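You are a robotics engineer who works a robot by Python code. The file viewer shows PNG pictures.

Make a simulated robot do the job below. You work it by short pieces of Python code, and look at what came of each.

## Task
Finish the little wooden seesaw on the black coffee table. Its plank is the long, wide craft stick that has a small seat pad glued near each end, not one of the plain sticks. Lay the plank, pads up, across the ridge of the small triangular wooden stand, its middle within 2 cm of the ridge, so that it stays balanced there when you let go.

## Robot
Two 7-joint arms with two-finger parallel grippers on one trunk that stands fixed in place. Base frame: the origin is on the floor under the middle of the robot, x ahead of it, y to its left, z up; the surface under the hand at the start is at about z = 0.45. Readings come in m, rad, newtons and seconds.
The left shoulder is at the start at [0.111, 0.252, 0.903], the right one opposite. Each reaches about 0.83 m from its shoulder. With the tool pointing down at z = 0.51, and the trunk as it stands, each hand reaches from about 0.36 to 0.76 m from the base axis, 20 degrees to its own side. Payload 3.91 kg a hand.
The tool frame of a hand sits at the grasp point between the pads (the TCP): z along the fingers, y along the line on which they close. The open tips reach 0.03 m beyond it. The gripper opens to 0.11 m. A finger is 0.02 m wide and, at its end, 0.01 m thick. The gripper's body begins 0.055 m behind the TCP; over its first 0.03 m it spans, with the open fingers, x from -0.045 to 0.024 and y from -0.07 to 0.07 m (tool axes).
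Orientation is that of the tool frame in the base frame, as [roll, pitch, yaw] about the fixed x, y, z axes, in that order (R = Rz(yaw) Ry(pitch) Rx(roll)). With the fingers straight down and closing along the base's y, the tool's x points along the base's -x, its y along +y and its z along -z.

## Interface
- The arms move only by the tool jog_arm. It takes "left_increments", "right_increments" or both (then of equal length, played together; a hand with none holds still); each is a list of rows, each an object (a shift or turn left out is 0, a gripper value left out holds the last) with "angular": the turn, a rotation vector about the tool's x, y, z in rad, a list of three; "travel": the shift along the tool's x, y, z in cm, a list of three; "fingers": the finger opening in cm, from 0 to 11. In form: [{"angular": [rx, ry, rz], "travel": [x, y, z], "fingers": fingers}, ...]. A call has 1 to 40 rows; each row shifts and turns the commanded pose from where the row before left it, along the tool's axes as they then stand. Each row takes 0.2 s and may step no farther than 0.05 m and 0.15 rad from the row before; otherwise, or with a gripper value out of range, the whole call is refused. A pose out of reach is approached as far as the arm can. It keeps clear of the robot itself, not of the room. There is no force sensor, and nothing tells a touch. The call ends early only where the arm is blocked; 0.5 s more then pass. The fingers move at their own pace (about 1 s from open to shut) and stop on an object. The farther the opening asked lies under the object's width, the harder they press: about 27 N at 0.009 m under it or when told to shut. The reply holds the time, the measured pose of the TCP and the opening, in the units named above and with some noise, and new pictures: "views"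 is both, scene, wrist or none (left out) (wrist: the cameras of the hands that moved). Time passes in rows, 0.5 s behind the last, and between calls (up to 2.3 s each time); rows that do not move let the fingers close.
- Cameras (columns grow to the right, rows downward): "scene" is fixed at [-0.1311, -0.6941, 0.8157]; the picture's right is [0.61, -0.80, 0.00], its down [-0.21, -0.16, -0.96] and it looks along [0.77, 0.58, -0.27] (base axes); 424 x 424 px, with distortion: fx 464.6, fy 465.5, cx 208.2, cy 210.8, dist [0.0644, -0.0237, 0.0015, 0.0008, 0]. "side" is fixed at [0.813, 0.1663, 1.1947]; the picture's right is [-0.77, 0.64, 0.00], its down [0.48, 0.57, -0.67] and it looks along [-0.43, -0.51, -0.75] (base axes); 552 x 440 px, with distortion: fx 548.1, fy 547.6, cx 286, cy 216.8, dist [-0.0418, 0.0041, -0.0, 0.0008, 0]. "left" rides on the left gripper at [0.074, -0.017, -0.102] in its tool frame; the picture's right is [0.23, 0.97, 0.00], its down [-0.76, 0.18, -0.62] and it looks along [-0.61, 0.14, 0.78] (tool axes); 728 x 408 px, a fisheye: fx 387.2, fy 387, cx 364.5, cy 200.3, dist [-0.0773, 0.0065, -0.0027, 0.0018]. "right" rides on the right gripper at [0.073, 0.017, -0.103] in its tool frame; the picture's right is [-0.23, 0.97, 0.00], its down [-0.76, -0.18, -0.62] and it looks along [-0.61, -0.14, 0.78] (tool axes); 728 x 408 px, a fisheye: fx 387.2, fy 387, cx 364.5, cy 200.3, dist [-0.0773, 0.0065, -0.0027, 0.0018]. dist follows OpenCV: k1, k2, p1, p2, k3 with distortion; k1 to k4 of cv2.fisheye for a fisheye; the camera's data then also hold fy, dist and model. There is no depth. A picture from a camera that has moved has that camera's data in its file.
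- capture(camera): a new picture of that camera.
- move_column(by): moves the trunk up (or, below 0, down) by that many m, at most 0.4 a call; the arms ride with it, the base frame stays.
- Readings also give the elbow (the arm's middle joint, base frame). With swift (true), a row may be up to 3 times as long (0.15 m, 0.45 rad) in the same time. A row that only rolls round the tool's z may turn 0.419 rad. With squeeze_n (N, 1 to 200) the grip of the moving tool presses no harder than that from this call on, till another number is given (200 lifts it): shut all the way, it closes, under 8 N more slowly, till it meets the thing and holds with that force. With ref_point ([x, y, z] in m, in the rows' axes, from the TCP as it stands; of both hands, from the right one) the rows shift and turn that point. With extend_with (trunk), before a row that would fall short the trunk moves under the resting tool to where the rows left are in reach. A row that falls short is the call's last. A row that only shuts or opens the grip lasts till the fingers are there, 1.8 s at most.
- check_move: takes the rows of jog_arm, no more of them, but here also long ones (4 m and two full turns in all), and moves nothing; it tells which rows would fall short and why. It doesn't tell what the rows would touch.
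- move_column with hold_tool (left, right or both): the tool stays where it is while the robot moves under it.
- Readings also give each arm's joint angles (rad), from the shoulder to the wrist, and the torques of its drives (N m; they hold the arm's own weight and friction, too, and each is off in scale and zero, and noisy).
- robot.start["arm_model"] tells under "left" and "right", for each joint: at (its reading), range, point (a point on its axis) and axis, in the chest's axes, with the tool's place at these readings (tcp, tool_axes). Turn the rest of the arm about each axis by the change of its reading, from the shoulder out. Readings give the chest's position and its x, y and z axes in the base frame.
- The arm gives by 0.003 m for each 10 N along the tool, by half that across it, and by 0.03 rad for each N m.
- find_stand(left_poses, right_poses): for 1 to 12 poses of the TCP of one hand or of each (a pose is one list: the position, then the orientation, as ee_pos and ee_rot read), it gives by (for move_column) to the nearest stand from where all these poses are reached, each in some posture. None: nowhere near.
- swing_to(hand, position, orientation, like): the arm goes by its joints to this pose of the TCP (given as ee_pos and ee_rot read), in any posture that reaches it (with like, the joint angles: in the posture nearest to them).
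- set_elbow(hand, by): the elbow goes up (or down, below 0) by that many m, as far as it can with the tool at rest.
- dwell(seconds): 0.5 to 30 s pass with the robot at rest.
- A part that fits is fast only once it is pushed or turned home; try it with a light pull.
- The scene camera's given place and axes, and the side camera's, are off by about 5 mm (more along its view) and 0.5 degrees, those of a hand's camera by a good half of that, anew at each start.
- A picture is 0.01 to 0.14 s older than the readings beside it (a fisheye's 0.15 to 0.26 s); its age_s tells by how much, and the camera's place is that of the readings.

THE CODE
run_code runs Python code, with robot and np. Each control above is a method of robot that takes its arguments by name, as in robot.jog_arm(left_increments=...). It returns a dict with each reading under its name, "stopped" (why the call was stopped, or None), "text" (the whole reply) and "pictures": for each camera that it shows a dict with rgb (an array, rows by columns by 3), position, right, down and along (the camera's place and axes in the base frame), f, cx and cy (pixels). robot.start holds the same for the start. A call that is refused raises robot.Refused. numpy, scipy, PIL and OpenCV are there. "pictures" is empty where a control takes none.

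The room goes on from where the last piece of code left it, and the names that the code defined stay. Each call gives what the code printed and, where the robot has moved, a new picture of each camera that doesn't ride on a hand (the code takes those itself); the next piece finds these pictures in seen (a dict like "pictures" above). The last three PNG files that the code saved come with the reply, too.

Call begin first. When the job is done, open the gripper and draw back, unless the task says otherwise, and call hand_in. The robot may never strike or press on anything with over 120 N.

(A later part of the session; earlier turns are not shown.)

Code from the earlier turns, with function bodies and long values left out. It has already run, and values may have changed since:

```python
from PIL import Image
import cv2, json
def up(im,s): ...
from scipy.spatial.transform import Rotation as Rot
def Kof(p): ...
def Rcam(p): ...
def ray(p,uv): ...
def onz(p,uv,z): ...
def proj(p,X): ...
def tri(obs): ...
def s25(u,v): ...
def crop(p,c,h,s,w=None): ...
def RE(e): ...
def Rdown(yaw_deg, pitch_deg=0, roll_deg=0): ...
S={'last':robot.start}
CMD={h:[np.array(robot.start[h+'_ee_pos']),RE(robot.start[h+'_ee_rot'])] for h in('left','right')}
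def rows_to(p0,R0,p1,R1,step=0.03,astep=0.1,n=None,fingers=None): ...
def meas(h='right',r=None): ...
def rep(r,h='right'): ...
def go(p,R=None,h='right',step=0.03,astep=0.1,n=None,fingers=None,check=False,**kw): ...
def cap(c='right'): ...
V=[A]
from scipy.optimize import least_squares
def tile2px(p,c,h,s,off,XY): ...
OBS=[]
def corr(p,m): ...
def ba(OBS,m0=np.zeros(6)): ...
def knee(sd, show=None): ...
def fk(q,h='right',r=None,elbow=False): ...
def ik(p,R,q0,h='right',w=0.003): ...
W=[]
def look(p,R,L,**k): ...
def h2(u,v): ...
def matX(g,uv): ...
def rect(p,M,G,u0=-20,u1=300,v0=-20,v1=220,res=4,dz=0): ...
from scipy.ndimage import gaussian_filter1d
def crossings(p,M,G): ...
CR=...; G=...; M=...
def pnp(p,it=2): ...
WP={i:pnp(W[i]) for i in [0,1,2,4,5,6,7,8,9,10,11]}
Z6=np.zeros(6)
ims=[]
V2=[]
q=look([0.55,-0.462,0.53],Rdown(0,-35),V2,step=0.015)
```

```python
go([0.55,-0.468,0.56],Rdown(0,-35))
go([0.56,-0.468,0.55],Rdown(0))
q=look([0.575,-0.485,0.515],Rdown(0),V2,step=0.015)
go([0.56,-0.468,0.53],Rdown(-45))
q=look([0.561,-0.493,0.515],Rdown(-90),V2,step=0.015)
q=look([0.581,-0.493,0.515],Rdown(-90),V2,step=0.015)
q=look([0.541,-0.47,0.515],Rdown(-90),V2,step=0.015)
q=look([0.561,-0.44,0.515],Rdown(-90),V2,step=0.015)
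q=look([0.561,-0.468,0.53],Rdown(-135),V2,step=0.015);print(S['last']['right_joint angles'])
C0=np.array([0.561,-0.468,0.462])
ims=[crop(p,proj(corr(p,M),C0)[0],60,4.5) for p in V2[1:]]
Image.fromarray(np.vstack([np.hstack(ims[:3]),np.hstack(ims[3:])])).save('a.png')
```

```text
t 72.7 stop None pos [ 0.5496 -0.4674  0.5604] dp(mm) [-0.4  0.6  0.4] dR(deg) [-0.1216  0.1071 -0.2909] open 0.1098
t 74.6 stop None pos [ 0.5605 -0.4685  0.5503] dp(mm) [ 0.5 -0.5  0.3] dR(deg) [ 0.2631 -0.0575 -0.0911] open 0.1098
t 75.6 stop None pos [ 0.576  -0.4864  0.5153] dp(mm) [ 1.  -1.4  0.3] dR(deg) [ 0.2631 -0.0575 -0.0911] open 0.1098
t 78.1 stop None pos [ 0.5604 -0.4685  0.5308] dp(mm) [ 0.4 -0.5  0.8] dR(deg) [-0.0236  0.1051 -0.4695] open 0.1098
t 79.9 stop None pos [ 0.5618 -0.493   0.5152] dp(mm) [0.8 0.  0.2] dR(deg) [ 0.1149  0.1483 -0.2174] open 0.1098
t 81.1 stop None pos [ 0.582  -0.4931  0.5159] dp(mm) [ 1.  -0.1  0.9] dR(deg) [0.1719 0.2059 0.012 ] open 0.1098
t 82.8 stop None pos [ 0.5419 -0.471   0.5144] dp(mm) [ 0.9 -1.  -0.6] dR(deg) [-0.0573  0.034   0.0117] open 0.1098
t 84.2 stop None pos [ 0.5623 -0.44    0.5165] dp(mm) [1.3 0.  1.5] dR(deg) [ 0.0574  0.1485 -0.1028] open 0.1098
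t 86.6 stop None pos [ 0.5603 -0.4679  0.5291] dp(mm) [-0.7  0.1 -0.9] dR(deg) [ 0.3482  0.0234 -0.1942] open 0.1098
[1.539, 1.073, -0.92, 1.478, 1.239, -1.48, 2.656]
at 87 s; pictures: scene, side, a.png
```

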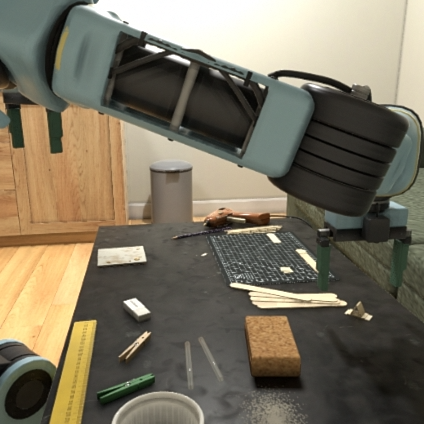

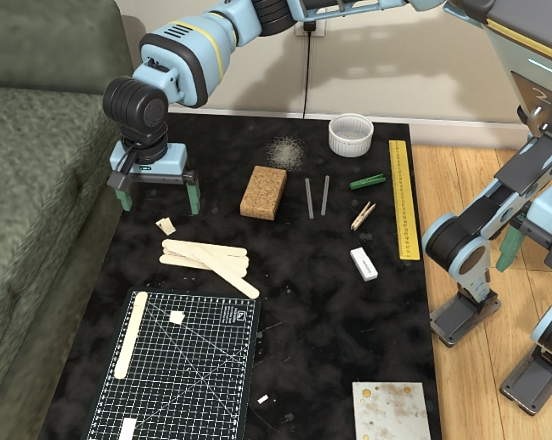

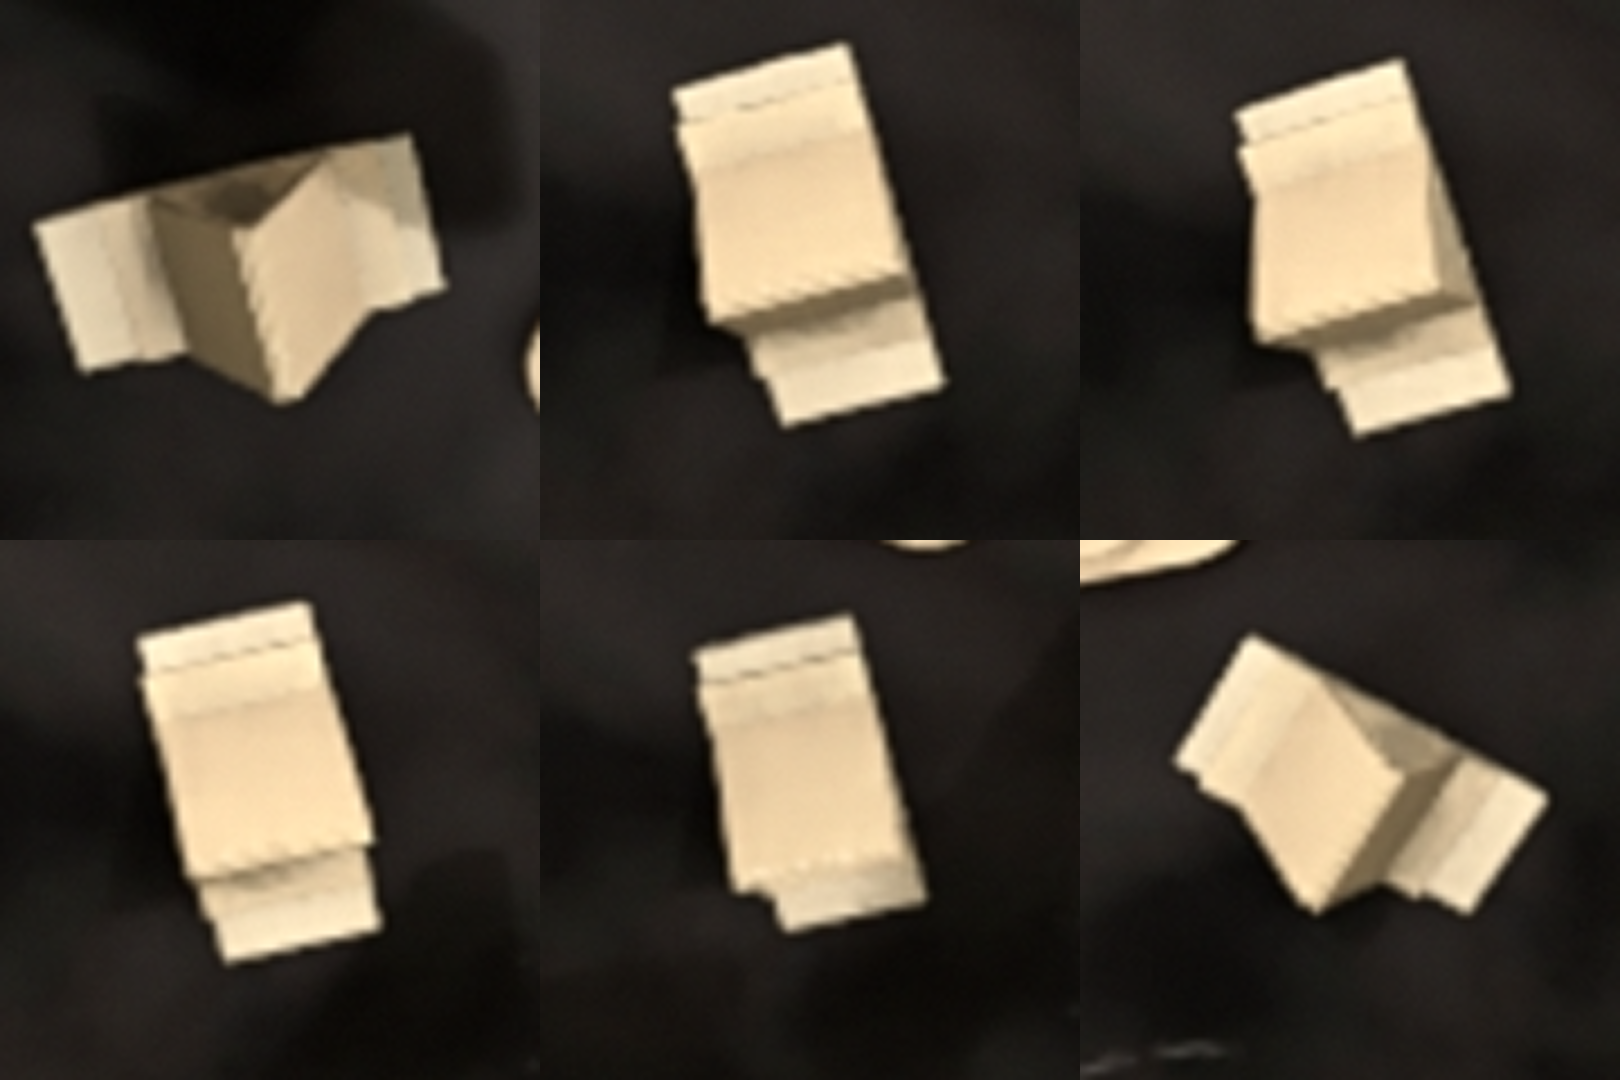

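```python
from scipy.ndimage import map_coordinates
# stand params: cx,cy,z0(top of lower strip),yaw, L1,w,L2,o2,t,b,a,H(above z0),o3
ST=np.array([0.561,-0.4684,0.4515,0.03, 0.040,0.018,0.030,0.0,0.0016,0.018,0.0027,0.021,0.0])
def stW(P,X):
    X=np.atleast_2d(X);c,s=np.cos(P[3]),np.sin(P[3])
    return np.c_[P[0]+c*X[:,0]-s*X[:,1],P[1]+s*X[:,0]+c*X[:,1],P[2]+X[:,2]]
def stL(P,X):
    X=np.atleast_2d(X)-P[:3];c,s=np.cos(P[3]),np.sin(P[3])
    return np.c_[c*X[:,0]+s*X[:,1],-s*X[:,0]+c*X[:,1],X[:,2]]
def stedges(P):
    L1,w,L2,o2,t,b,a,H,o3=P[4:13];E=[];h=w/2
    for sg in(-1,1):
        E.append(([-h,sg*L1/2,0],[h,sg*L1/2,0],10))
        E.append(([-h,o3+sg*a/2,H],[h,o3+sg*a/2,H],10))
        E.append(([sg*h,o3-a/2,H],[sg*h,o3+a/2,H],1))
        for r in(-h,h):
            E.append(([r,sg*L1/2,0],[r,o2+sg*L2/2,0],3))
            E.append(([r,o2+sg*L2/2,t],[r,o3+sg*b/2,t],3))
            E.append(([r,o3+sg*b/2,t],[r,o3+sg*a/2,H],9))
    A=np.array([e[0] for e in E],float);B=np.array([e[1] for e in E],float)
    idx=np.concatenate([[i]*e[2] for i,e in enumerate(E)]);fr=np.concatenate([(np.arange(e[2])+1)/(e[2]+1) for e in E])
    return A[idx]+fr[:,None]*(B-A)[idx],(B-A)[idx]/np.linalg.norm(B-A,axis=1)[idx,None],idx
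def stvis(P,X,o):
    L1,w,L2,o2,t,b,a,H,o3=P[4:13];ol=stL(P,o)[0];d=ol-X;d/=np.linalg.norm(d,axis=1)[:,None]
    Y=X[:,None]+d[:,None]*np.arange(0.0004,0.04,0.0003)[None,:,None];e=1e-4
    hw=b/2+(a-b)/2*(Y[...,2]-t)/(H-t)
    ins=(abs(Y[...,0])<w/2-e)&(((Y[...,2]<H-e)&(Y[...,2]>0)&(abs(Y[...,1]-o3)<hw-e))|((Y[...,2]<t-e)&(abs(Y[...,1]-o2)<L2/2-e)))
    return ~ins.any(1)
def lin(p):
    if 'lin' not in p: p['lin']=p['rgb'].astype(float).mean(2)
    return p['lin']
def edgesearch(img,u,n,rng=2.5,thr=18):
    ts=np.arange(-rng-1,rng+1.01,0.25);tn=np.c_[-n[:,1],n[:,0]];pr=0
    for k in(-1,0,1):
        pts=u[:,None]+k*tn[:,None]+n[:,None]*ts[None,:,None]
        pr=pr+map_coordinates(img,[pts[...,1],pts[...,0]],order=3,mode='nearest')/3
    g=gaussian_filter1d(pr,1.5,axis=1,order=1)*4;ga=abs(g);k=np.argmax(ga[:,3:-3],1)+3;i=np.arange(len(u))
    den=ga[i,k-1]-2*ga[i,k]+ga[i,k+1];dk=np.where(den<0,0.5*(ga[i,k-1]-ga[i,k+1])/np.minimum(den,-1e-9),0)
    ok=(ga[i,k]>thr)&(k>3)&(k<len(ts)-4)&(u[:,1]>3)
    return ts[k]+0.25*np.clip(dk,-1,1),ok,g[i,k]
def stmatch(q,P,rng=2.5,mask=None):
    X,D,idx=stedges(P);vis=stvis(P,X,q['position'])
    u=proj(q,stW(P,X));t=proj(q,stW(P,X+D*1e-4))-u;t/=np.linalg.norm(t,axis=1)[:,None];n=np.c_[-t[:,1],t[:,0]]
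    d,ok,g=edgesearch(lin(q),u,n,rng);ok&=vis
    if mask is not None: ok&=mask(u,stW(P,X))
    return np.where(ok)[0],(u+n*d[:,None])[ok],n[ok],g[ok]
def stres(q,P,m,bias=0):
    i,u,n,g=m;return ((proj(q,stW(P,stedges(P)[0][i]))-u)*n).sum(1)-bias*np.sign(g)
def stdraw(q,P,h=60,s=4.5,c=None):
    c=np.round(proj(q,C0)[0]) if c is None else c;im=crop(q,c,h,s).copy()
    X,D,idx=stedges(P);vis=stvis(P,X,q['position'])
    for u in proj(q,stW(P,X[vis])): cv2.circle(im,tuple(int(round(v)) for v in (u-c+h+.5)*s-.5),1,(255,0,0),-1)
    return im
# initial from corner picks with per-view shifts
VV=V[1:6]+V2
for p in VV: lin(p)
raw2=[None,dict(mm=(35,224),mp=(411,134),pp=(448,287),pm=(83,375),rm=(243,230),rp=(284,402)),
dict(mp=(671,92),pp=(848,43),pm=(947,383),mm=(783,428),rm=(706,314),rp=(902,263)),
dict(mp=(1234,112),pp=(1402,59),pm=(1513,393),mm=(1357,438),rm=(1256,334),rp=(1438,284)),
dict(mp=(137,637),pp=(308,601),pm=(382,929),mm=(226,965),rm=(188,872),rp=(374,836)),
dict(mp=(693,652),pp=(851,613),pm=(928,900),mm=(786,934),rm=(735,885)),
dict(pp=(1252,633),mp=(1174,762),pm=(1550,797),mm=(1470,915),rm=(1312,910),rp=(1405,768))]
OB2=list(OBS)
for k in range(1,7):
    p=V2[k];c=proj(corr(p,M),C0)[0];o=(540*((k-1)%3),540*((k-1)//3))
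    for n_,xy in raw2[k].items(): OB2.append((p,n_,tile2px(p,c,60,4.5,o,xy)))
c=proj(V2[0],C0)[0]
for n_,xy in dict(pp=(294,573),mp=(372,788),mm=(1123,570),pm=(995,385),rp=(603,212),rm=(707,420)).items():
    OB2.append((V2[0],n_,np.array([round(c[0])-70+(1260-xy[0]-.5)/9-.5,round(c[1])-50+(900-xy[1]-.5)/9-.5])))
def stpts(P):
    L1,w,L2,o2,t,b,a,H,o3=P[4:13]
    return dict(zip(['mm','mp','pm','pp','rm','rp'],stW(P,np.array([[-w/2,-L1/2,0],[-w/2,L1/2,0],[w/2,-L1/2,0],[w/2,L1/2,0],[-w/2,o3,H],[w/2,o3,H]]))))
VQ=[corr(p,M) for p in VV];vid={id(p):i for i,p in enumerate(VV)}
sig=np.array([.0008]*3+[.002]*3)
def f(x):
    P=x[:13];m=x[13:].reshape(-1,6);Q=[corr(q,mm) for q,mm in zip(VQ,m)];pts=stpts(P)
    return np.concatenate([(proj(Q[vid[id(p)]],pts[k])[0]-u)/0.5 for p,k,u in OB2]+[(m/sig).ravel(),(P-ST)[4:]/0.003])
s=least_squares(f,np.r_[ST,np.zeros(6*len(VV))],x_scale=0.001);x=s.x;print(np.round(x[:13]*1000,2))
for it in range(3):
    P=x[:13];m=x[13:13+6*len(VV)].reshape(-1,6);MT=[stmatch(corr(q,mm),P,2.5 if it==0 else 1.5) for q,mm in zip(VQ,m)]
    def f(x):
        P=x[:13];m=x[13:].reshape(-1,6)
        return np.concatenate([stres(corr(q,mm),P,mt)/0.3 for q,mm,mt in zip(VQ,m,MT)]+[(m/sig).ravel(),(P-ST)[4:]/0.005])
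    s=least_squares(f,x,x_scale=0.001,loss='soft_l1');x=s.x;print(np.round(x[:13]*1000,2),0.3*np.sqrt(np.mean(s.fun**2)))
ST=x[:13].copy();VM=x[13:].reshape(-1,6);VF=[corr(q,mm) for q,mm in zip(VQ,VM)]
for q,mm in zip(VQ,VM): print(np.round(1000*Rcam(q)@mm[:3],2),np.round(1000*Rcam(q)@mm[3:],1))
ims=[stdraw(q,ST,50,4) for q in VF]
Image.fromarray(np.vstack([np.hstack(ims[i:i+4]) for i in (0,4,8)])).save('a.png')
```

```text
[ 561.48 -469.77  451.42   34.72   39.48   18.01   30.     -0.      1.6
   18.      2.7    18.97    1.09]
[ 561.62 -469.79  451.11   31.68   39.5    18.34   22.97  -20.07    1.22
   20.05    2.32   18.79    1.34] 0.5787318054798216
[ 561.46 -469.91  451.17   34.82   39.37   18.35   27.55   -0.01   -0.13
   21.53    2.37   18.79    1.31] 0.44397884662303133
[ 561.58 -469.8   451.23   31.84   39.48   18.34   24.05  -18.29    1.04
   20.31    2.38   18.69    1.37] 0.43044605469192765
[-0.13  0.46  1.01] [ 1.2 -0.8  0.4]
[ 0.9  -0.56 -1.38] [ 0.  -1.5  0.3]
[ 0.43  0.04 -0.24] [ 0.2 -2.4  2.2]
[ 0.28 -0.42  0.59] [1.1 0.2 0.3]
[-0.81  0.22  0.31] [ 1.   6.1 -5.3]
[ 0.08  1.24 -0.58] [-2.4 -0.3 -1.2]
[-0.78  0.55  0.29] [0.9 0.1 0.5]
[-0.91 -1.7  -0.32] [ -1.7 -10.2  -0.9]
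[0.23 0.13 0.41] [-0.  -0.2  0.3]
[ 0.43 -0.11  0.12] [ 1.5 -2.   2.3]
[-0.48 -0.45 -0.99] [ 2.7 -4.5  2.3]
[ 0.4  -0.42 -0.13] [-1.9  1.5 -2. ]
at 87 s; pictures: a.png
```

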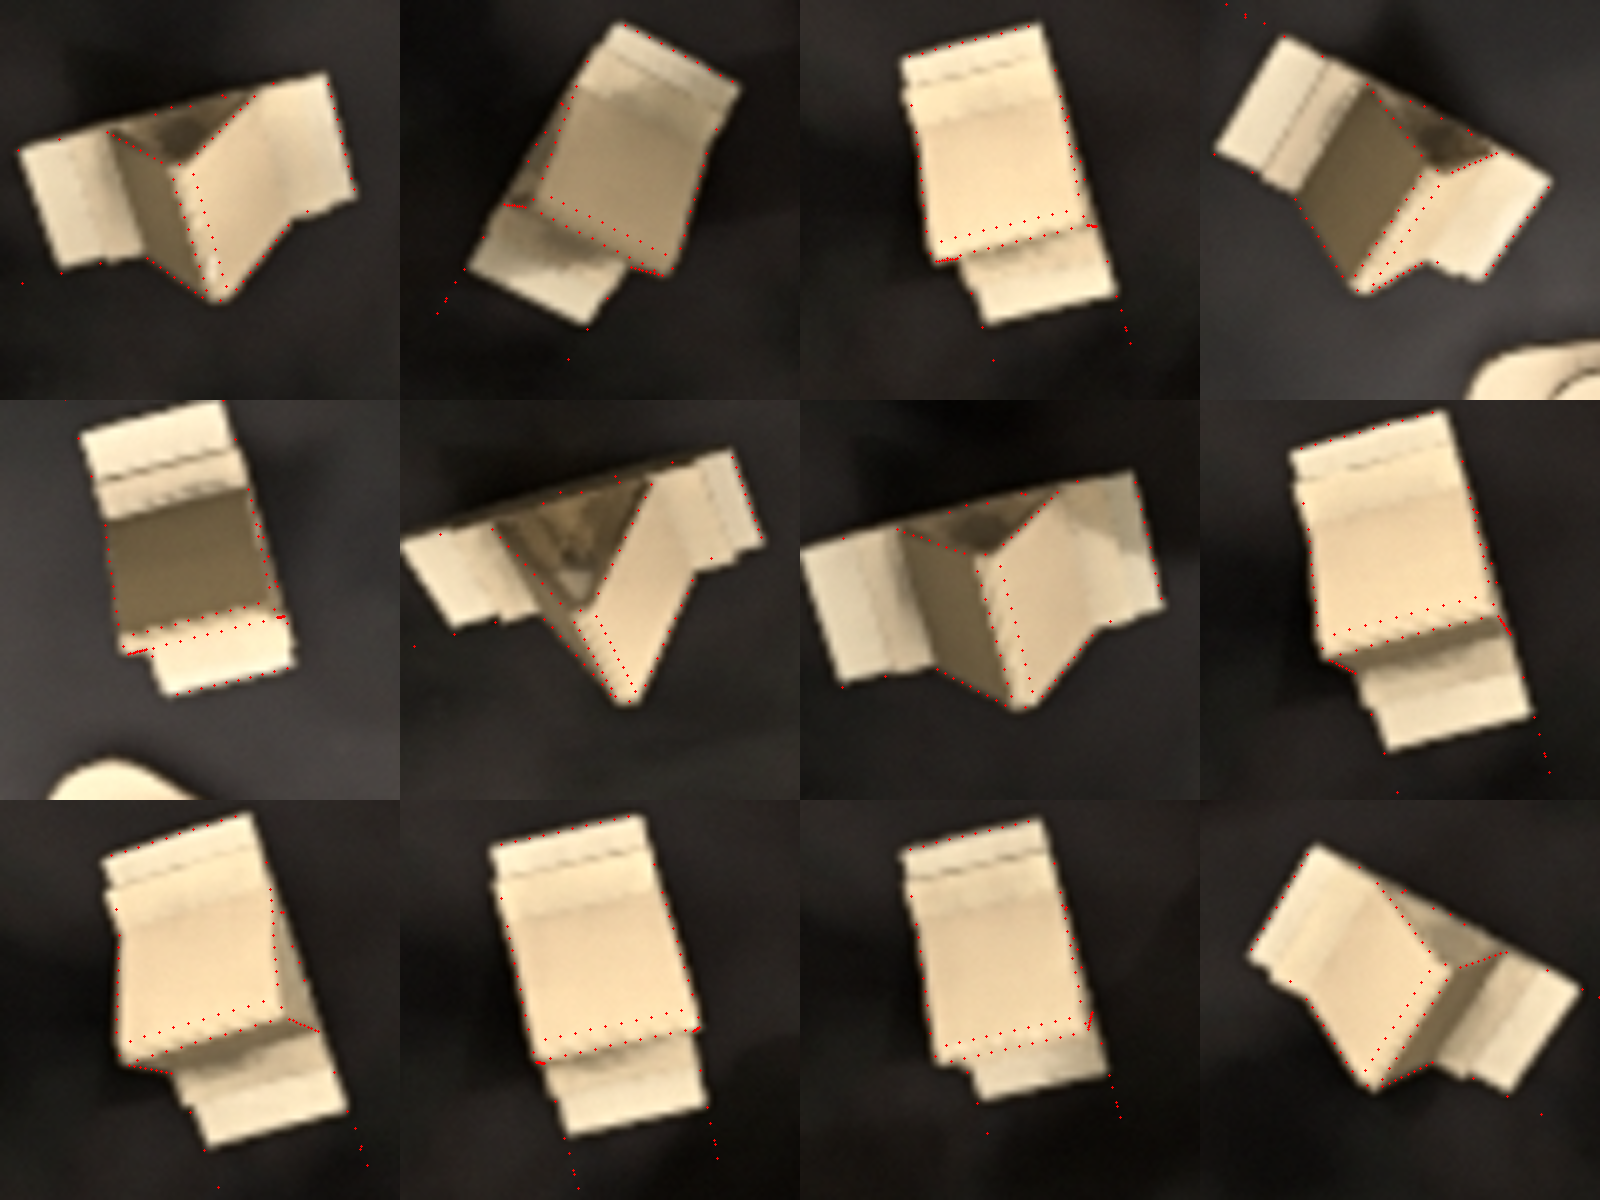

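```python
ST0=ST.copy();ST0[6:10]=[0.028,0.0013,0.0016,0.0195]
x=np.r_[ST0,VM.ravel()];pri=np.array([.005,.005,.0002,.0002,.0001,.005,.005,.005,.005])
for it in range(3):
    P=x[:13];m=x[13:].reshape(-1,6);MT=[stmatch(corr(q,mm),P,2.0 if it==0 else 1.5) for q,mm in zip(VQ,m)]
    def f(x):
        P=x[:13];m=x[13:].reshape(-1,6)
        return np.concatenate([stres(corr(q,mm),P,mt)/0.3 for q,mm,mt in zip(VQ,m,MT)]+[(m/sig).ravel(),(P-ST0)[4:]/pri*3])
    s=least_squares(f,x,x_scale=0.001,loss='soft_l1');x=s.x;print(np.round(x[:13]*1000,2),0.3*np.sqrt(np.mean(s.fun**2)))
ST=x[:13].copy();VM=x[13:].reshape(-1,6);VF=[corr(q,mm) for q,mm in zip(VQ,VM)]
ims=[stdraw(q,ST,50,4) for q in VF]
Image.fromarray(np.vstack([np.hstack(ims[i:i+4]) for i in (0,4,8)])).save('a.png')
def true_ee(p,q):
    a=corr(p,M);Ra,Rq=Rcam(a),Rcam(q);D=Rq@Ra.T
    return q['position']+D@(p['ee'][0]-a['position']),D@p['ee'][1]
PYAW=np.degrees(G[3])+0.95
GP=matX(G,[48,17.3+48*2.4/152])[0];print(GP,PYAW)
RG=Rdown(PYAW-180)
go([0.62,-0.41,0.55],RG)
q=look([GP[0],GP[1],0.51],RG,W,fingers=3.6)
qq=pnp(q);pt,Rt=true_ee(q,qq);print(qq['n'],qq['rms'],pt,1000*(pt-[GP[0],GP[1],0.51]),np.degrees(Rot.from_matrix(Rt@RG.T).as_rotvec()),S['last']['right_opening'])
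Image.fromarray(up(q['rgb'],2)).save('b.png')
```

```text
[ 561.69 -469.89  450.87   31.2    39.55   18.34   28.      1.3     1.52
   19.88    2.37   18.79    1.37] 0.4873959495865425
[ 561.62 -469.82  450.91   31.41   39.54   18.32   28.      1.3     1.52
   19.88    2.4    18.77    1.38] 0.42940006941947845
[ 561.62 -469.82  450.91   31.5    39.54   18.31   28.      1.3     1.52
   19.89    2.4    18.77    1.38] 0.4269651525014762
[ 0.6994 -0.3345  0.4527] 45.68862279397145
t 88.1 stop None pos [ 0.6209 -0.406   0.5507] dp(mm) [0.9 4.  0.7] dR(deg) [-0.1029 -0.1872 -0.0813] open 0.1098
t 89.4 stop None pos [ 0.701  -0.3344  0.5115] dp(mm) [1.6283 0.0728 1.5   ] dR(deg) [-0.0237 -0.0243 -0.1385] open 0.0356
158 0.0918975984114675 [ 0.7012 -0.3354  0.5114] [ 1.83   -0.921   1.4304] [ 0.0278 -0.2251 -0.1492] 0.0356
at 90 s; pictures: scene, side, a.png, b.png
```

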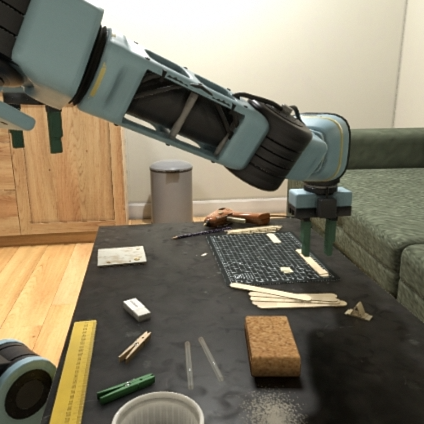

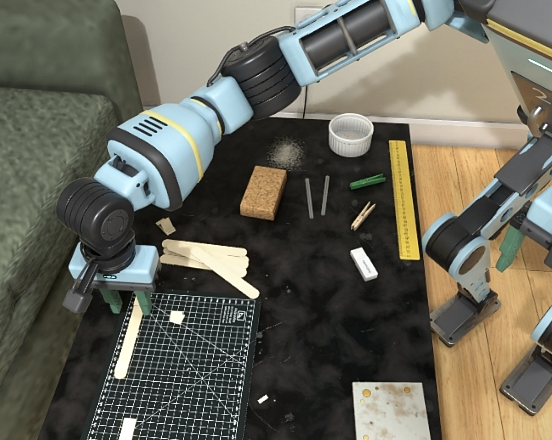

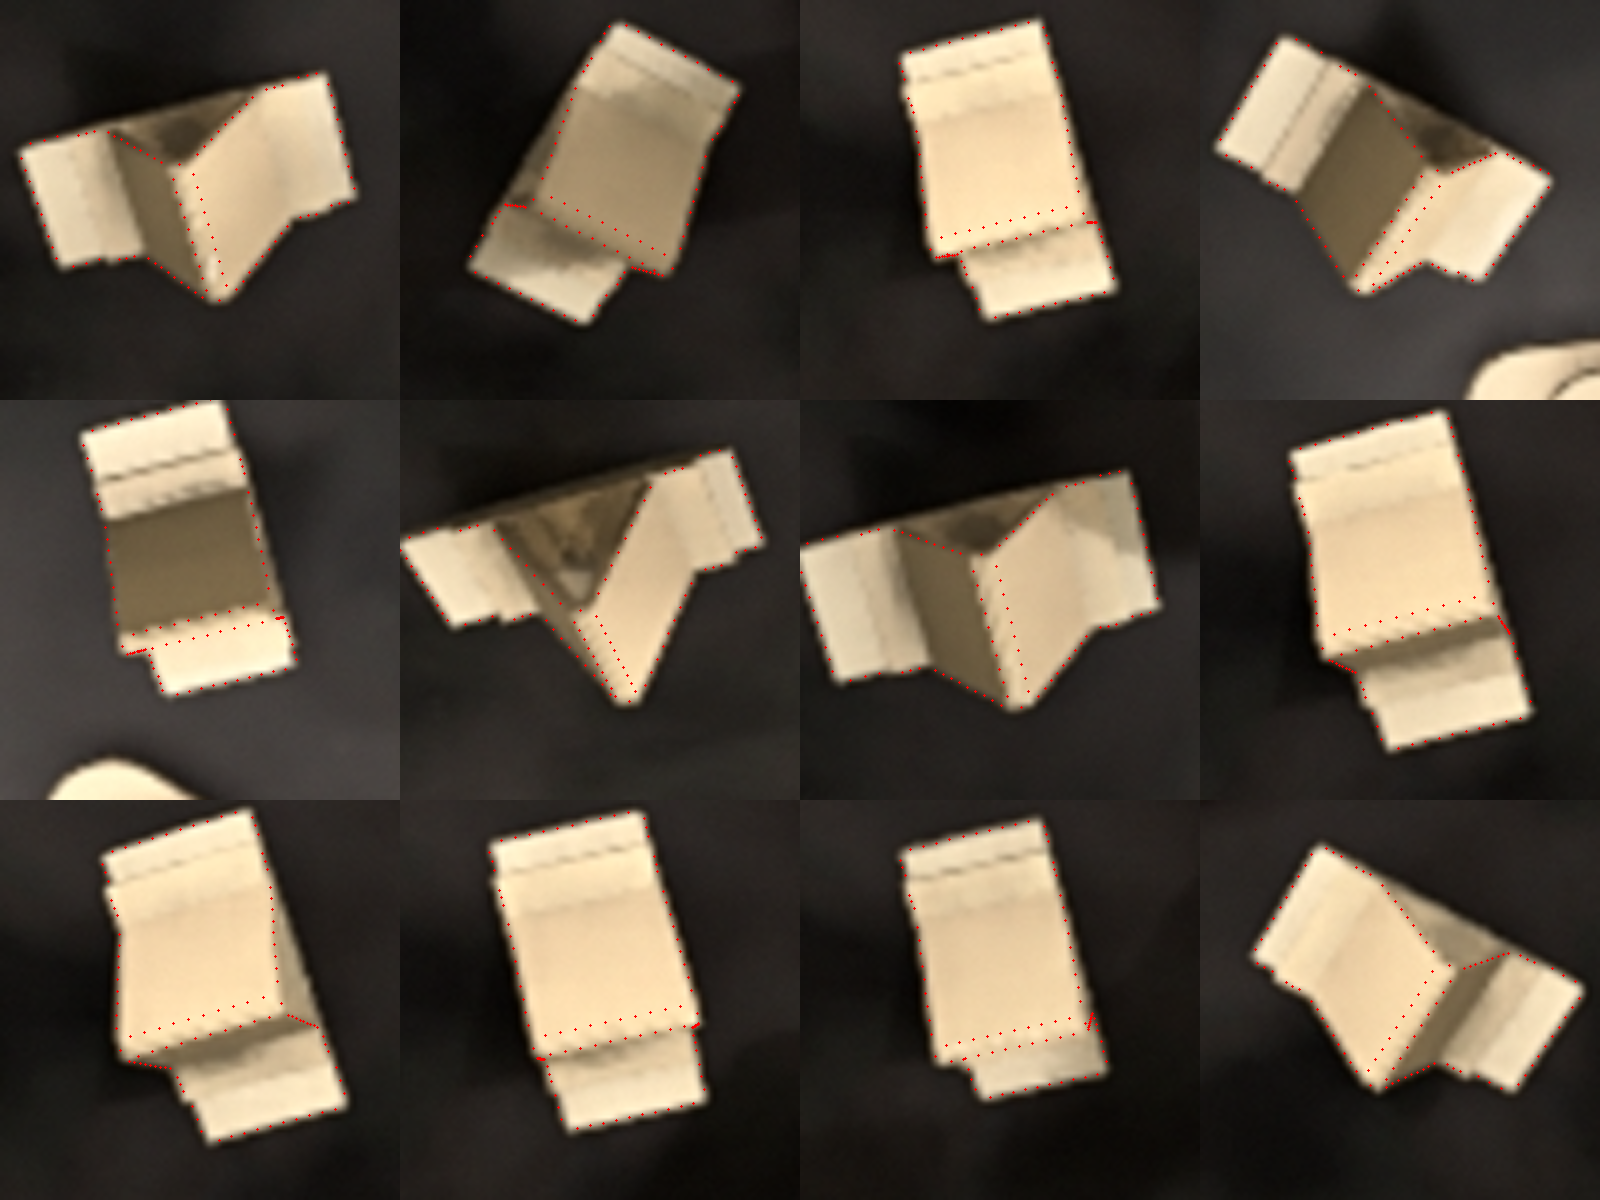

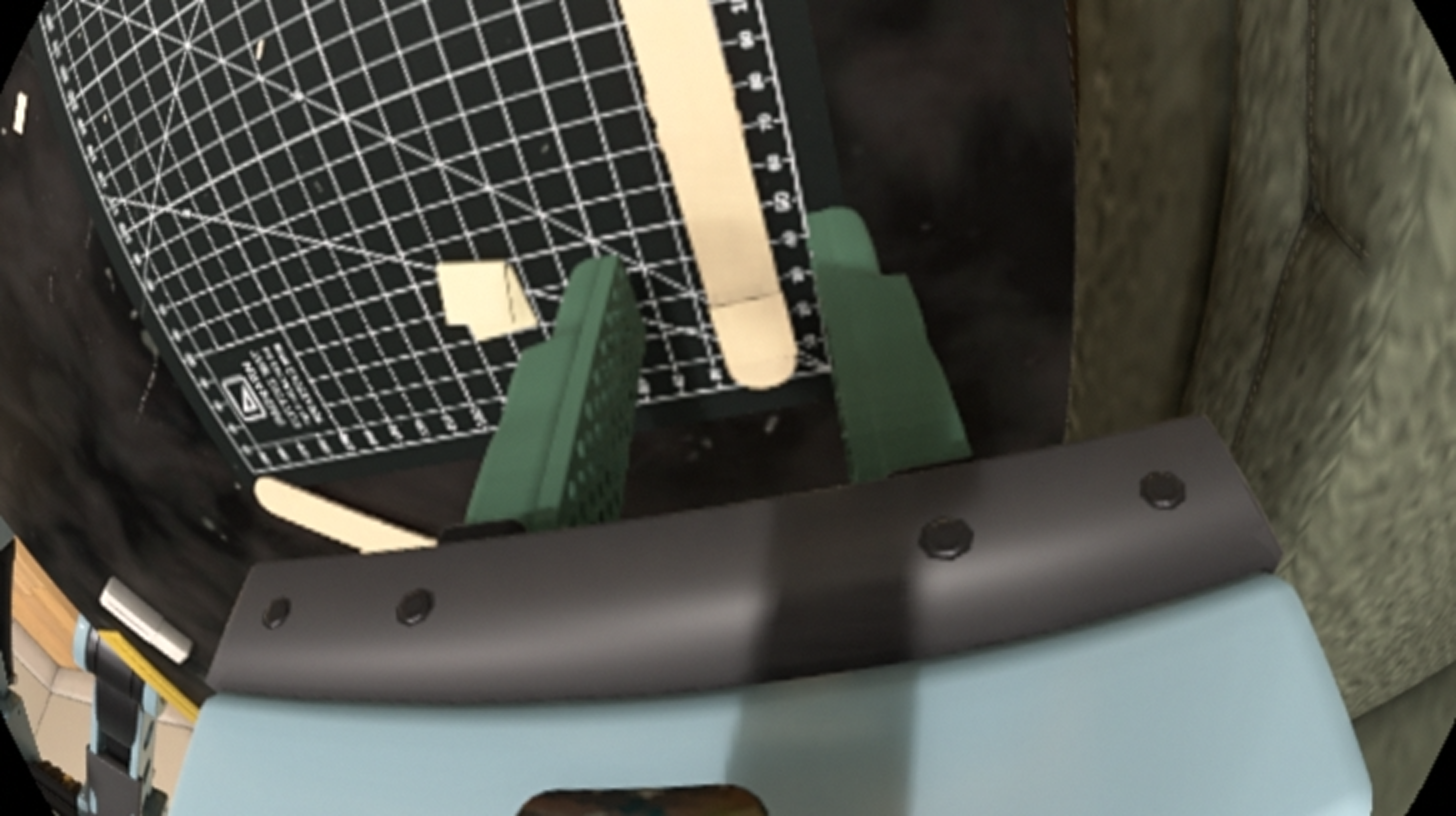

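```python
def toolcam(p):
    a=corr(p,M);pe,Re=p['ee'];t=dict(a);t['position']=Re.T@(a['position']-pe);R=Re.T@Rcam(a);t['right'],t['down'],t['along']=R.T;return t
TCs=[toolcam(p) for p in W+V2]
TC=dict(TCs[0]);TC['position']=np.mean([t['position'] for t in TCs],0);R_=Rot.from_matrix([Rcam(t) for t in TCs]).mean().as_matrix();TC['right'],TC['down'],TC['along']=R_.T
for k in ('rgb','lin'): TC.pop(k,None)
print(TC['position'],np.std([t['position'] for t in TCs],0),R_)
for uv,y in [((457,296),-0.0549),((991,187),0.0549),((613,256),-0.0178),((487,362),-0.0549),((645,322),-0.0178),((995,263),0.0549)]:
    o,d=ray(TC,h2(*uv));print(uv,o+d*(y-o[1])/d[1],'at z=.03',o+d*(0.03-o[2])/d[2])
def true_ee(q):
    Re=Rcam(q)@Rcam(TC).T;return q['position']-Re@TC['position'],Re
def draw(im,p,X,col=(255,0,0),s=2):
    for u in proj(p,X): cv2.circle(im,tuple(int(round(v)) for v in (u+.5)*s-.5),2,col,-1)
im=up(W[-2]['rgb'],2).copy()
draw(im,TC,[[x,y,0.03] for x in(-.01,.01) for y in(-.0549,.0549,-.0649,.0649)])
im2=up(W[-1]['rgb'],2).copy()
draw(im2,TC,[[x,y,0.03] for x in(-.01,.01) for y in(-.0178,.0178,-.0278,.0278)])
Image.fromarray(np.vstack([up(im[150:420,380:1100],2),up(im2[150:420,380:1100],2)])).save('a.png')
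```

```text
[ 0.0744  0.018  -0.106 ] [0.0009 0.001  0.0009] [[-0.2275 -0.7593 -0.6097]
 [ 0.9738 -0.1788 -0.1406]
 [-0.0022 -0.6257  0.78  ]]
(457, 296) [ 0.0112 -0.0549  0.0265] at z=.03 [ 0.0096 -0.0568  0.03  ]
(991, 187) [0.011  0.0549 0.0258] at z=.03 [0.009  0.0561 0.03  ]
(613, 256) [ 0.0145 -0.0178  0.0198] at z=.03 [ 0.0096 -0.0207  0.03  ]
(487, 362) [-0.006  -0.0549  0.026 ] at z=.03 [-0.0084 -0.0571  0.03  ]
(645, 322) [-0.0047 -0.0178  0.0258] at z=.03 [-0.0071 -0.0189  0.03  ]
(995, 263) [-0.0067  0.0549  0.0267] at z=.03 [-0.0087  0.0558  0.03  ]
at 90 s; pictures: a.png
```

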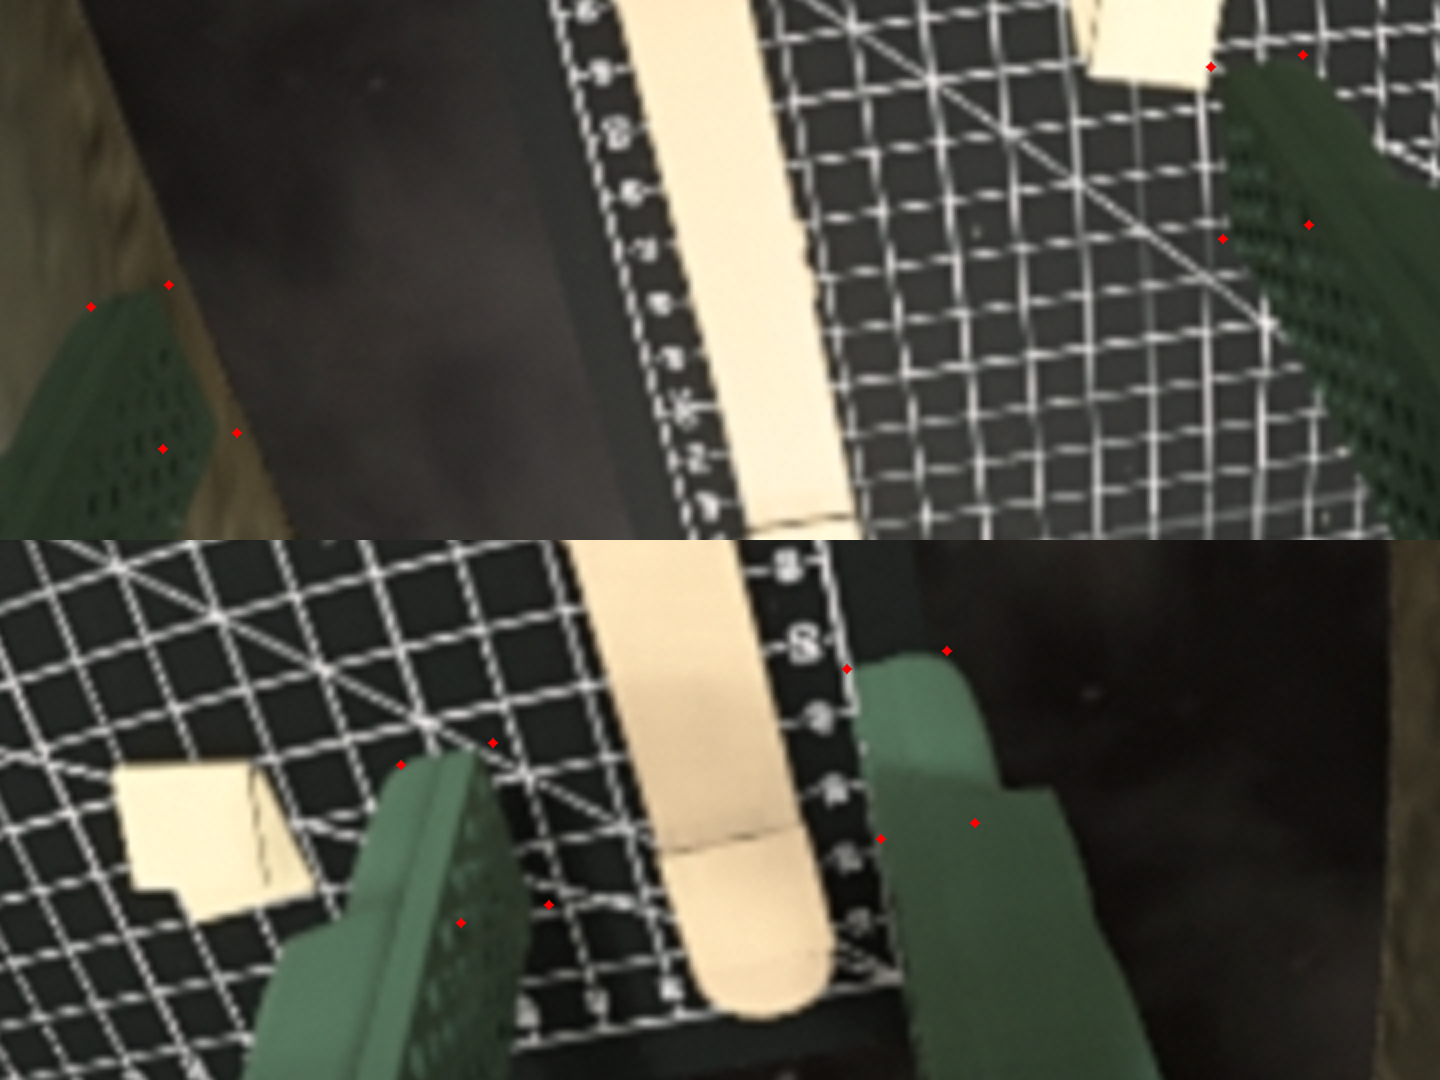

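```python
WP[12]=pnp(W[12])
for i,q in WP.items():
    p=W[i];pe,Re=p['ee'];a=corr(p,M)
    print(i,'pnp in tool',np.round(1000*Re.T@(q['position']-pe),2),np.round(1000*Rot.from_matrix(Re.T@Rcam(q)@Rcam(TC).T).as_rotvec(),1),' rep in tool',np.round(1000*Re.T@(a['position']-pe),2),np.round(1000*Rot.from_matrix(Re.T@Rcam(a)@Rcam(TC).T).as_rotvec(),1))
def camfromee(p,T=None):
    T=T or TC;pe,Re=p['ee'];q=dict(p);q['position']=pe+Re@T['position'];q['right'],q['down'],q['along']=(Re@Rcam(T)).T;return q
CR={i:crossings(q,Z6,G) for i,q in WP.items()}
def f(x):
    T=corr(TC,x[:6])
    return np.concatenate([(proj(camfromee(W[i],T),matX(x[6:10],c[:,:2]))-c[:,2:]).ravel()/np.sqrt(max(len(c),60)/60) for i,c in CR.items()])
s=least_squares(f,np.r_[Z6,G],x_scale=0.001,loss='soft_l1',f_scale=0.5);print(np.round(s.x*1000,2),np.sqrt(np.mean(s.fun**2)))
T2=corr(TC,s.x[:6]);G2=s.x[6:10];print(T2['position'])
for i,c in CR.items():
    q=camfromee(W[i],T2);X=matX(G2,c[:,:2]);e=np.array([onz(q,u,G2[2]) for u in c[:,2:]])-X
    print(i,'rms %.2f'%np.sqrt(((proj(q,X)-c[:,2:])**2).mean()),np.round(1000*np.median(e,0),2))
```

```text
0 pnp in tool [  73.77   19.44 -104.34] [-0.1  0.2  1.2]  rep in tool [  74.25   18.71 -104.03] [-0.6 -0.   0.5]
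1 pnp in tool [  73.59   19.12 -105.44] [-0.1  0.3  1.9]  rep in tool [  74.28   18.   -106.33] [ 1.  -0.6  1.9]
2 pnp in tool [  74.8    18.43 -105.  ] [ 3.  -0.5  1.8]  rep in tool [  75.74   18.1  -105.18] [ 1.6  0.3 -0.4]
4 pnp in tool [  73.32   18.37 -106.17] [ 5.9  1.5 -0.1]  rep in tool [  73.69   17.5  -105.76] [ 1.4 -1.2 -0.3]
5 pnp in tool [  73.47   18.43 -106.66] [0.8 2.6 1.2]  rep in tool [  74.07   19.13 -106.39] [1.  0.2 0.1]
6 pnp in tool [  74.6    19.06 -104.67] [0.6 1.2 0.9]  rep in tool [  74.37   18.89 -105.28] [-0.6  3.1  0.5]
7 pnp in tool [  74.49   19.19 -106.15] [1.9 1.7 0.6]  rep in tool [  75.29   18.91 -106.47] [1.  2.4 1.3]
8 pnp in tool [  73.84   19.76 -105.38] [ 0.9 -0.5 -3.1]  rep in tool [  73.51   19.02 -105.5 ] [-1.6  0.7 -4.7]
9 pnp in tool [  72.71   18.65 -105.69] [-1.1 -0.5  0.8]  rep in tool [  72.56   19.11 -108.08] [ 0.7 -1.4  1.6]
10 pnp in tool [  73.89   18.25 -105.5 ] [-0.2  0.2  0.2]  rep in tool [  74.68   18.92 -105.78] [-1.7 -3.4  0.5]
11 pnp in tool [  73.42   19.68 -106.12] [0.5 1.1 1.8]  rep in tool [  73.25   19.11 -106.4 ] [-0.7  0.3  0. ]
12 pnp in tool [  73.54   17.37 -105.19] [ 0.3  1.6 -1.1]  rep in tool [  74.16   16.29 -105.08] [ 0.2  0.5 -1.3]
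[  -0.24   -0.77    2.31    1.93    6.74  -10.3   679.46 -382.23  451.02
  794.04] 0.38037718120613834
[ 0.0736  0.0176 -0.1037]
0 rms 0.37 [0.25 0.21 0.  ]
1 rms 0.53 [-0.29 -0.21  0.  ]
2 rms 0.97 [0.77 0.46 0.  ]
4 rms 1.16 [-0.1   0.14  0.  ]
5 rms 0.43 [0.17 0.06 0.  ]
6 rms 0.64 [-0.41 -0.33  0.  ]
7 rms 0.58 [0.43 0.32 0.  ]
8 rms 0.47 [-0.01 -0.21  0.  ]
9 rms 0.55 [ 0.27 -0.38  0.  ]
10 rms 0.72 [-0.58  0.44  0.  ]
11 rms 0.67 [-0.49 -0.41  0.  ]
12 rms 0.43 [-0.19  0.39  0.  ]
at 90 s; pictures: none, as the robot has not moved
```

```python
def f(x):
    T=corr(TC,x[:6])
    return np.concatenate([(proj(camfromee(W[i],T),matX(x[6:10],c[:,:2]*(1+x[10:12])))-c[:,2:]).ravel()/np.sqrt(max(len(c),60)/60) for i,c in CR.items()])
for x0 in [np.r_[Z6,G,0,0]]:
    s=least_squares(f,x0,x_scale=0.001,method='lm');print(np.round(s.x*1000,2),np.sqrt(np.mean(s.fun**2)),s.nfev)
T2=corr(TC,s.x[:6]);G2=s.x[6:10];print(T2['position']);sc_=1+s.x[10:12]
for i,c in CR.items():
    q=camfromee(W[i],T2);X=matX(G2,c[:,:2]*sc_);e=np.array([onz(q,u,G2[2]) for u in c[:,2:]])-X
    s2=least_squares(lambda m:(proj(corr(q,m),X)-c[:,2:]).ravel(),np.zeros(6),x_scale=0.001,loss='soft_l1',f_scale=0.3)
    print(i,'rms %.2f'%np.sqrt(((proj(q,X)-c[:,2:])**2).mean()),np.round(1000*np.median(e,0),2),np.round(1000*Rcam(q)@s2.x[:3],2),np.round(1000*Rcam(q)@s2.x[3:],1),np.round(W[i]['ee'][0],3))
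```

```text
[  -0.63   -0.46    2.34    2.55    8.23  -10.29  679.73 -382.02  451.4
  795.41   -2.25   -1.76] 0.3624884338817254 4
[ 0.0735  0.0172 -0.1039]
0 rms 0.42 [0.27 0.25 0.  ] [-0.42  0.08 -1.33] [ 1.1 -1.5  0.2] [ 0.723 -0.312  0.602]
1 rms 0.51 [-0.27 -0.23  0.  ] [-0.07  0.01 -0.13] [ 1.1 -1.4 -0.4] [ 0.724 -0.314  0.54 ]
2 rms 0.88 [0.77 0.29 0.  ] [-0.42  0.76 -0.68] [-5.2 -0.1 -0.5] [ 0.724 -0.311  0.53 ]
4 rms 0.82 [-0.44  0.09  0.  ] [-0.89 -0.09  0.27] [ 1.7 -3.1  0.3] [ 0.716 -0.303  0.508]
5 rms 0.43 [0.11 0.05 0.  ] [ 0.82 -0.53  0.99] [1.4 1.1 0.1] [ 0.724 -0.311  0.539]
6 rms 0.77 [-0.57 -0.29  0.  ] [ 0.54  0.16 -0.91] [-0.9  1.   0.4] [ 0.689 -0.25   0.532]
7 rms 0.57 [0.44 0.33 0.  ] [-0.36  0.42  0.3 ] [-2.9  0.7  0.7] [ 0.68  -0.261  0.6  ]
8 rms 0.55 [-0.07 -0.21  0.  ] [-0.34  0.1  -0.2 ] [-1.7 -2.9  4.5] [ 0.66  -0.271  0.52 ]
9 rms 0.55 [ 0.29 -0.38  0.  ] [-0.07 -0.48  0.09] [3.  0.9 0.7] [ 0.68 -0.28  0.53]
10 rms 0.66 [-0.53  0.37  0.  ] [ 1.06 -0.82 -0.19] [2.1 1.7 1.2] [ 0.724 -0.311  0.531]
11 rms 0.74 [-0.54 -0.49  0.  ] [0.17 0.09 0.53] [ 0.1 -1.2 -0.2] [ 0.69  -0.345  0.55 ]
12 rms 0.49 [-0.29  0.34  0.  ] [ 0.49 -0.02 -0.44] [0.4 1.4 2.5] [ 0.701 -0.334  0.511]
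at 90 s; pictures: none, as the robot has not moved
```

```python
def matL(X):
    d=np.array(X)-G[:3];c,s=np.cos(G[3]),np.sin(G[3]);return 1000*np.array([c*d[0]+s*d[1],-s*d[0]+c*d[1],d[2]])
def matstate():
    S['last']=robot.dwell(seconds=0.5);p=cap();q=pnp(p);pt,Rt=true_ee(q);tip=pt+Rt[:,2]*0.03
    print('cmd',CMD['right'][0],'ee',p['ee'][0],'tip in mat',np.round(matL(tip),2),'rot err',np.round(np.degrees(Rot.from_matrix(Rt@RG.T).as_rotvec()),2),q['n'])
    return p,q,tip,Rt
go([GP[0]-0.001,GP[1]+0.0005,0.495],RG,step=0.008)
p,q,tip,Rt=matstate()
c=CMD['right'][0].copy();c[:2]+=(GP-tip)[:2];c[2]=0.488
go(c,RG,step=0.004)
p,q,tip,Rt=matstate();print('want',matL(GP))
Image.fromarray(up(p['rgb'],2)).save('a.png')
```

```text
t 90.7 stop None pos [ 0.6996 -0.3342  0.4958] dp(mm) [ 1.2283 -0.2272  0.8   ] dR(deg) [-0.022  -0.1863 -0.1386] open 0.0356
cmd [ 0.6984 -0.334   0.495 ] ee [ 0.6996 -0.3341  0.4961] tip in mat [47.55 18.09 12.28] rot err [ 0.07 -0.27 -0.08] 158
t 91.9 stop None pos [ 0.6999 -0.334   0.49  ] dp(mm) [ 1.1857 -0.3166  2.    ] dR(deg) [-0.022  -0.1863 -0.1386] open 0.0356
cmd [ 0.6987 -0.3337  0.488 ] ee [ 0.7    -0.3339  0.49  ] tip in mat [47.66 18.12  5.49] rot err [ 0.07 -0.25 -0.09] 161
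want [48.     18.0579  0.    ]
at 92 s; pictures: scene, side, a.png
```

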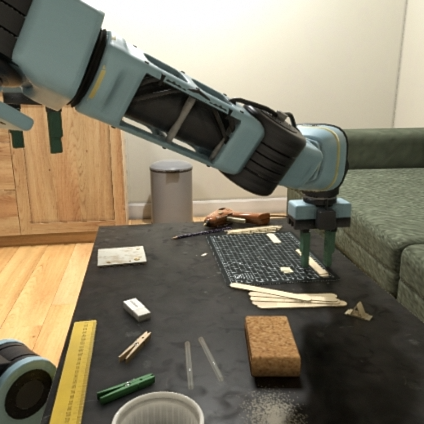

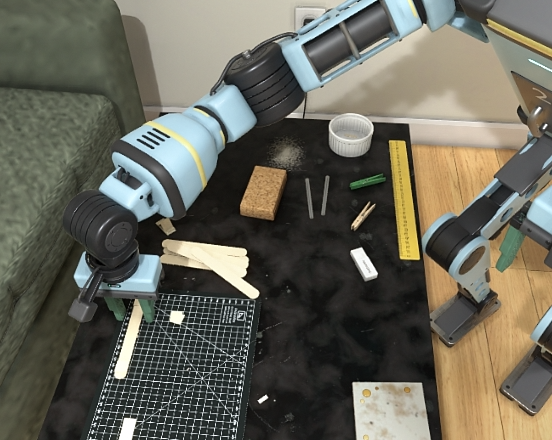

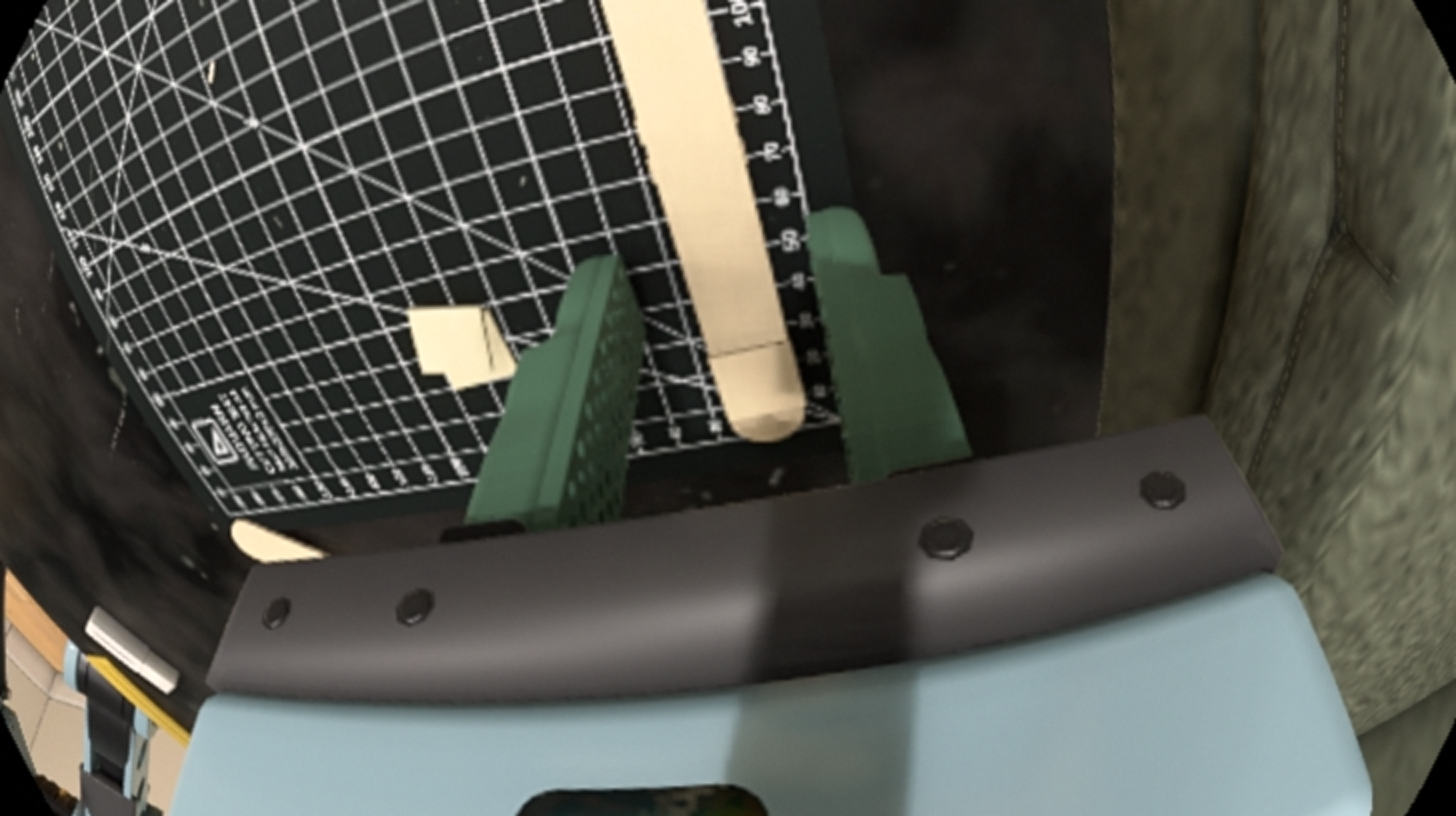

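```python
for dz in [0.002,0.001,0.001,0.001,0.001]:
    c=CMD['right'][0].copy();c[2]-=dz
    go(c,RG,n=2)
    p,q,tip,Rt=matstate();print(S['last']['right_joint torques'])
```

```text
t 93.1 stop None pos [ 0.6995 -0.3338  0.486 ] dp(mm) [ 0.7857 -0.1166  0.    ] dR(deg) [-0.022  -0.1863 -0.1386] open 0.0356
cmd [ 0.6987 -0.3337  0.486 ] ee [ 0.6995 -0.3336  0.486 ] tip in mat [48.1  18.45  3.11] rot err [ 0.07 -0.26 -0.12] 160
[20.58, 3.16, 5.18, 4.5, -0.04, 0.14, 0.11]
t 94.2 stop None pos [ 0.7001 -0.3334  0.4843] dp(mm) [ 1.3857  0.2834 -0.7   ] dR(deg) [-0.022  -0.1863 -0.1386] open 0.0356
cmd [ 0.6987 -0.3337  0.485 ] ee [ 0.7    -0.3333  0.4843] tip in mat [48.11 18.46  2.11] rot err [ 0.07 -0.26 -0.11] 162
[20.73, 3.07, 5.31, 4.8, -0.07, 0.15, 0.07]
t 95.3 stop None pos [ 0.6997 -0.3326  0.4839] dp(mm) [ 0.9857  1.0834 -0.1   ] dR(deg) [-0.022  -0.1863 -0.1386] open 0.0356
cmd [ 0.6987 -0.3337  0.484 ] ee [ 0.6997 -0.3328  0.484 ] tip in mat [48.37 19.68  1.01] rot err [ 0.08 -0.26 -0.09] 163
[21.06, 3.4, 5.39, 4.44, -0.05, 0.2, 0.09]
t 96.4 stop None pos [ 0.6999 -0.3339  0.4817] dp(mm) [ 1.1857 -0.2166 -1.3   ] dR(deg) [-0.0221 -0.1863 -0.1959] open 0.0356
cmd [ 0.6987 -0.3337  0.483 ] ee [ 0.7    -0.3335  0.4819] tip in mat [48.07 18.34  0.22] rot err [ 0.07 -0.28 -0.13] 160
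[20.34, 2.74, 4.96, 4.77, -0.06, 0.16, 0.11]
t 97.4 stop None pos [ 0.6999 -0.3335  0.4816] dp(mm) [ 1.1857  0.1834 -0.4   ] dR(deg) [-0.022  -0.1863 -0.1386] open 0.0356
cmd [ 0.6987 -0.3337  0.482 ] ee [ 0.6999 -0.3335  0.4816] tip in mat [48.18 18.52 -0.08] rot err [ 0.09 -0.23 -0.1 ] 161
[20.21, 2.6, 4.95, 4.43, -0.05, 0.15, 0.13]
at 98 s; pictures: scene, side
```

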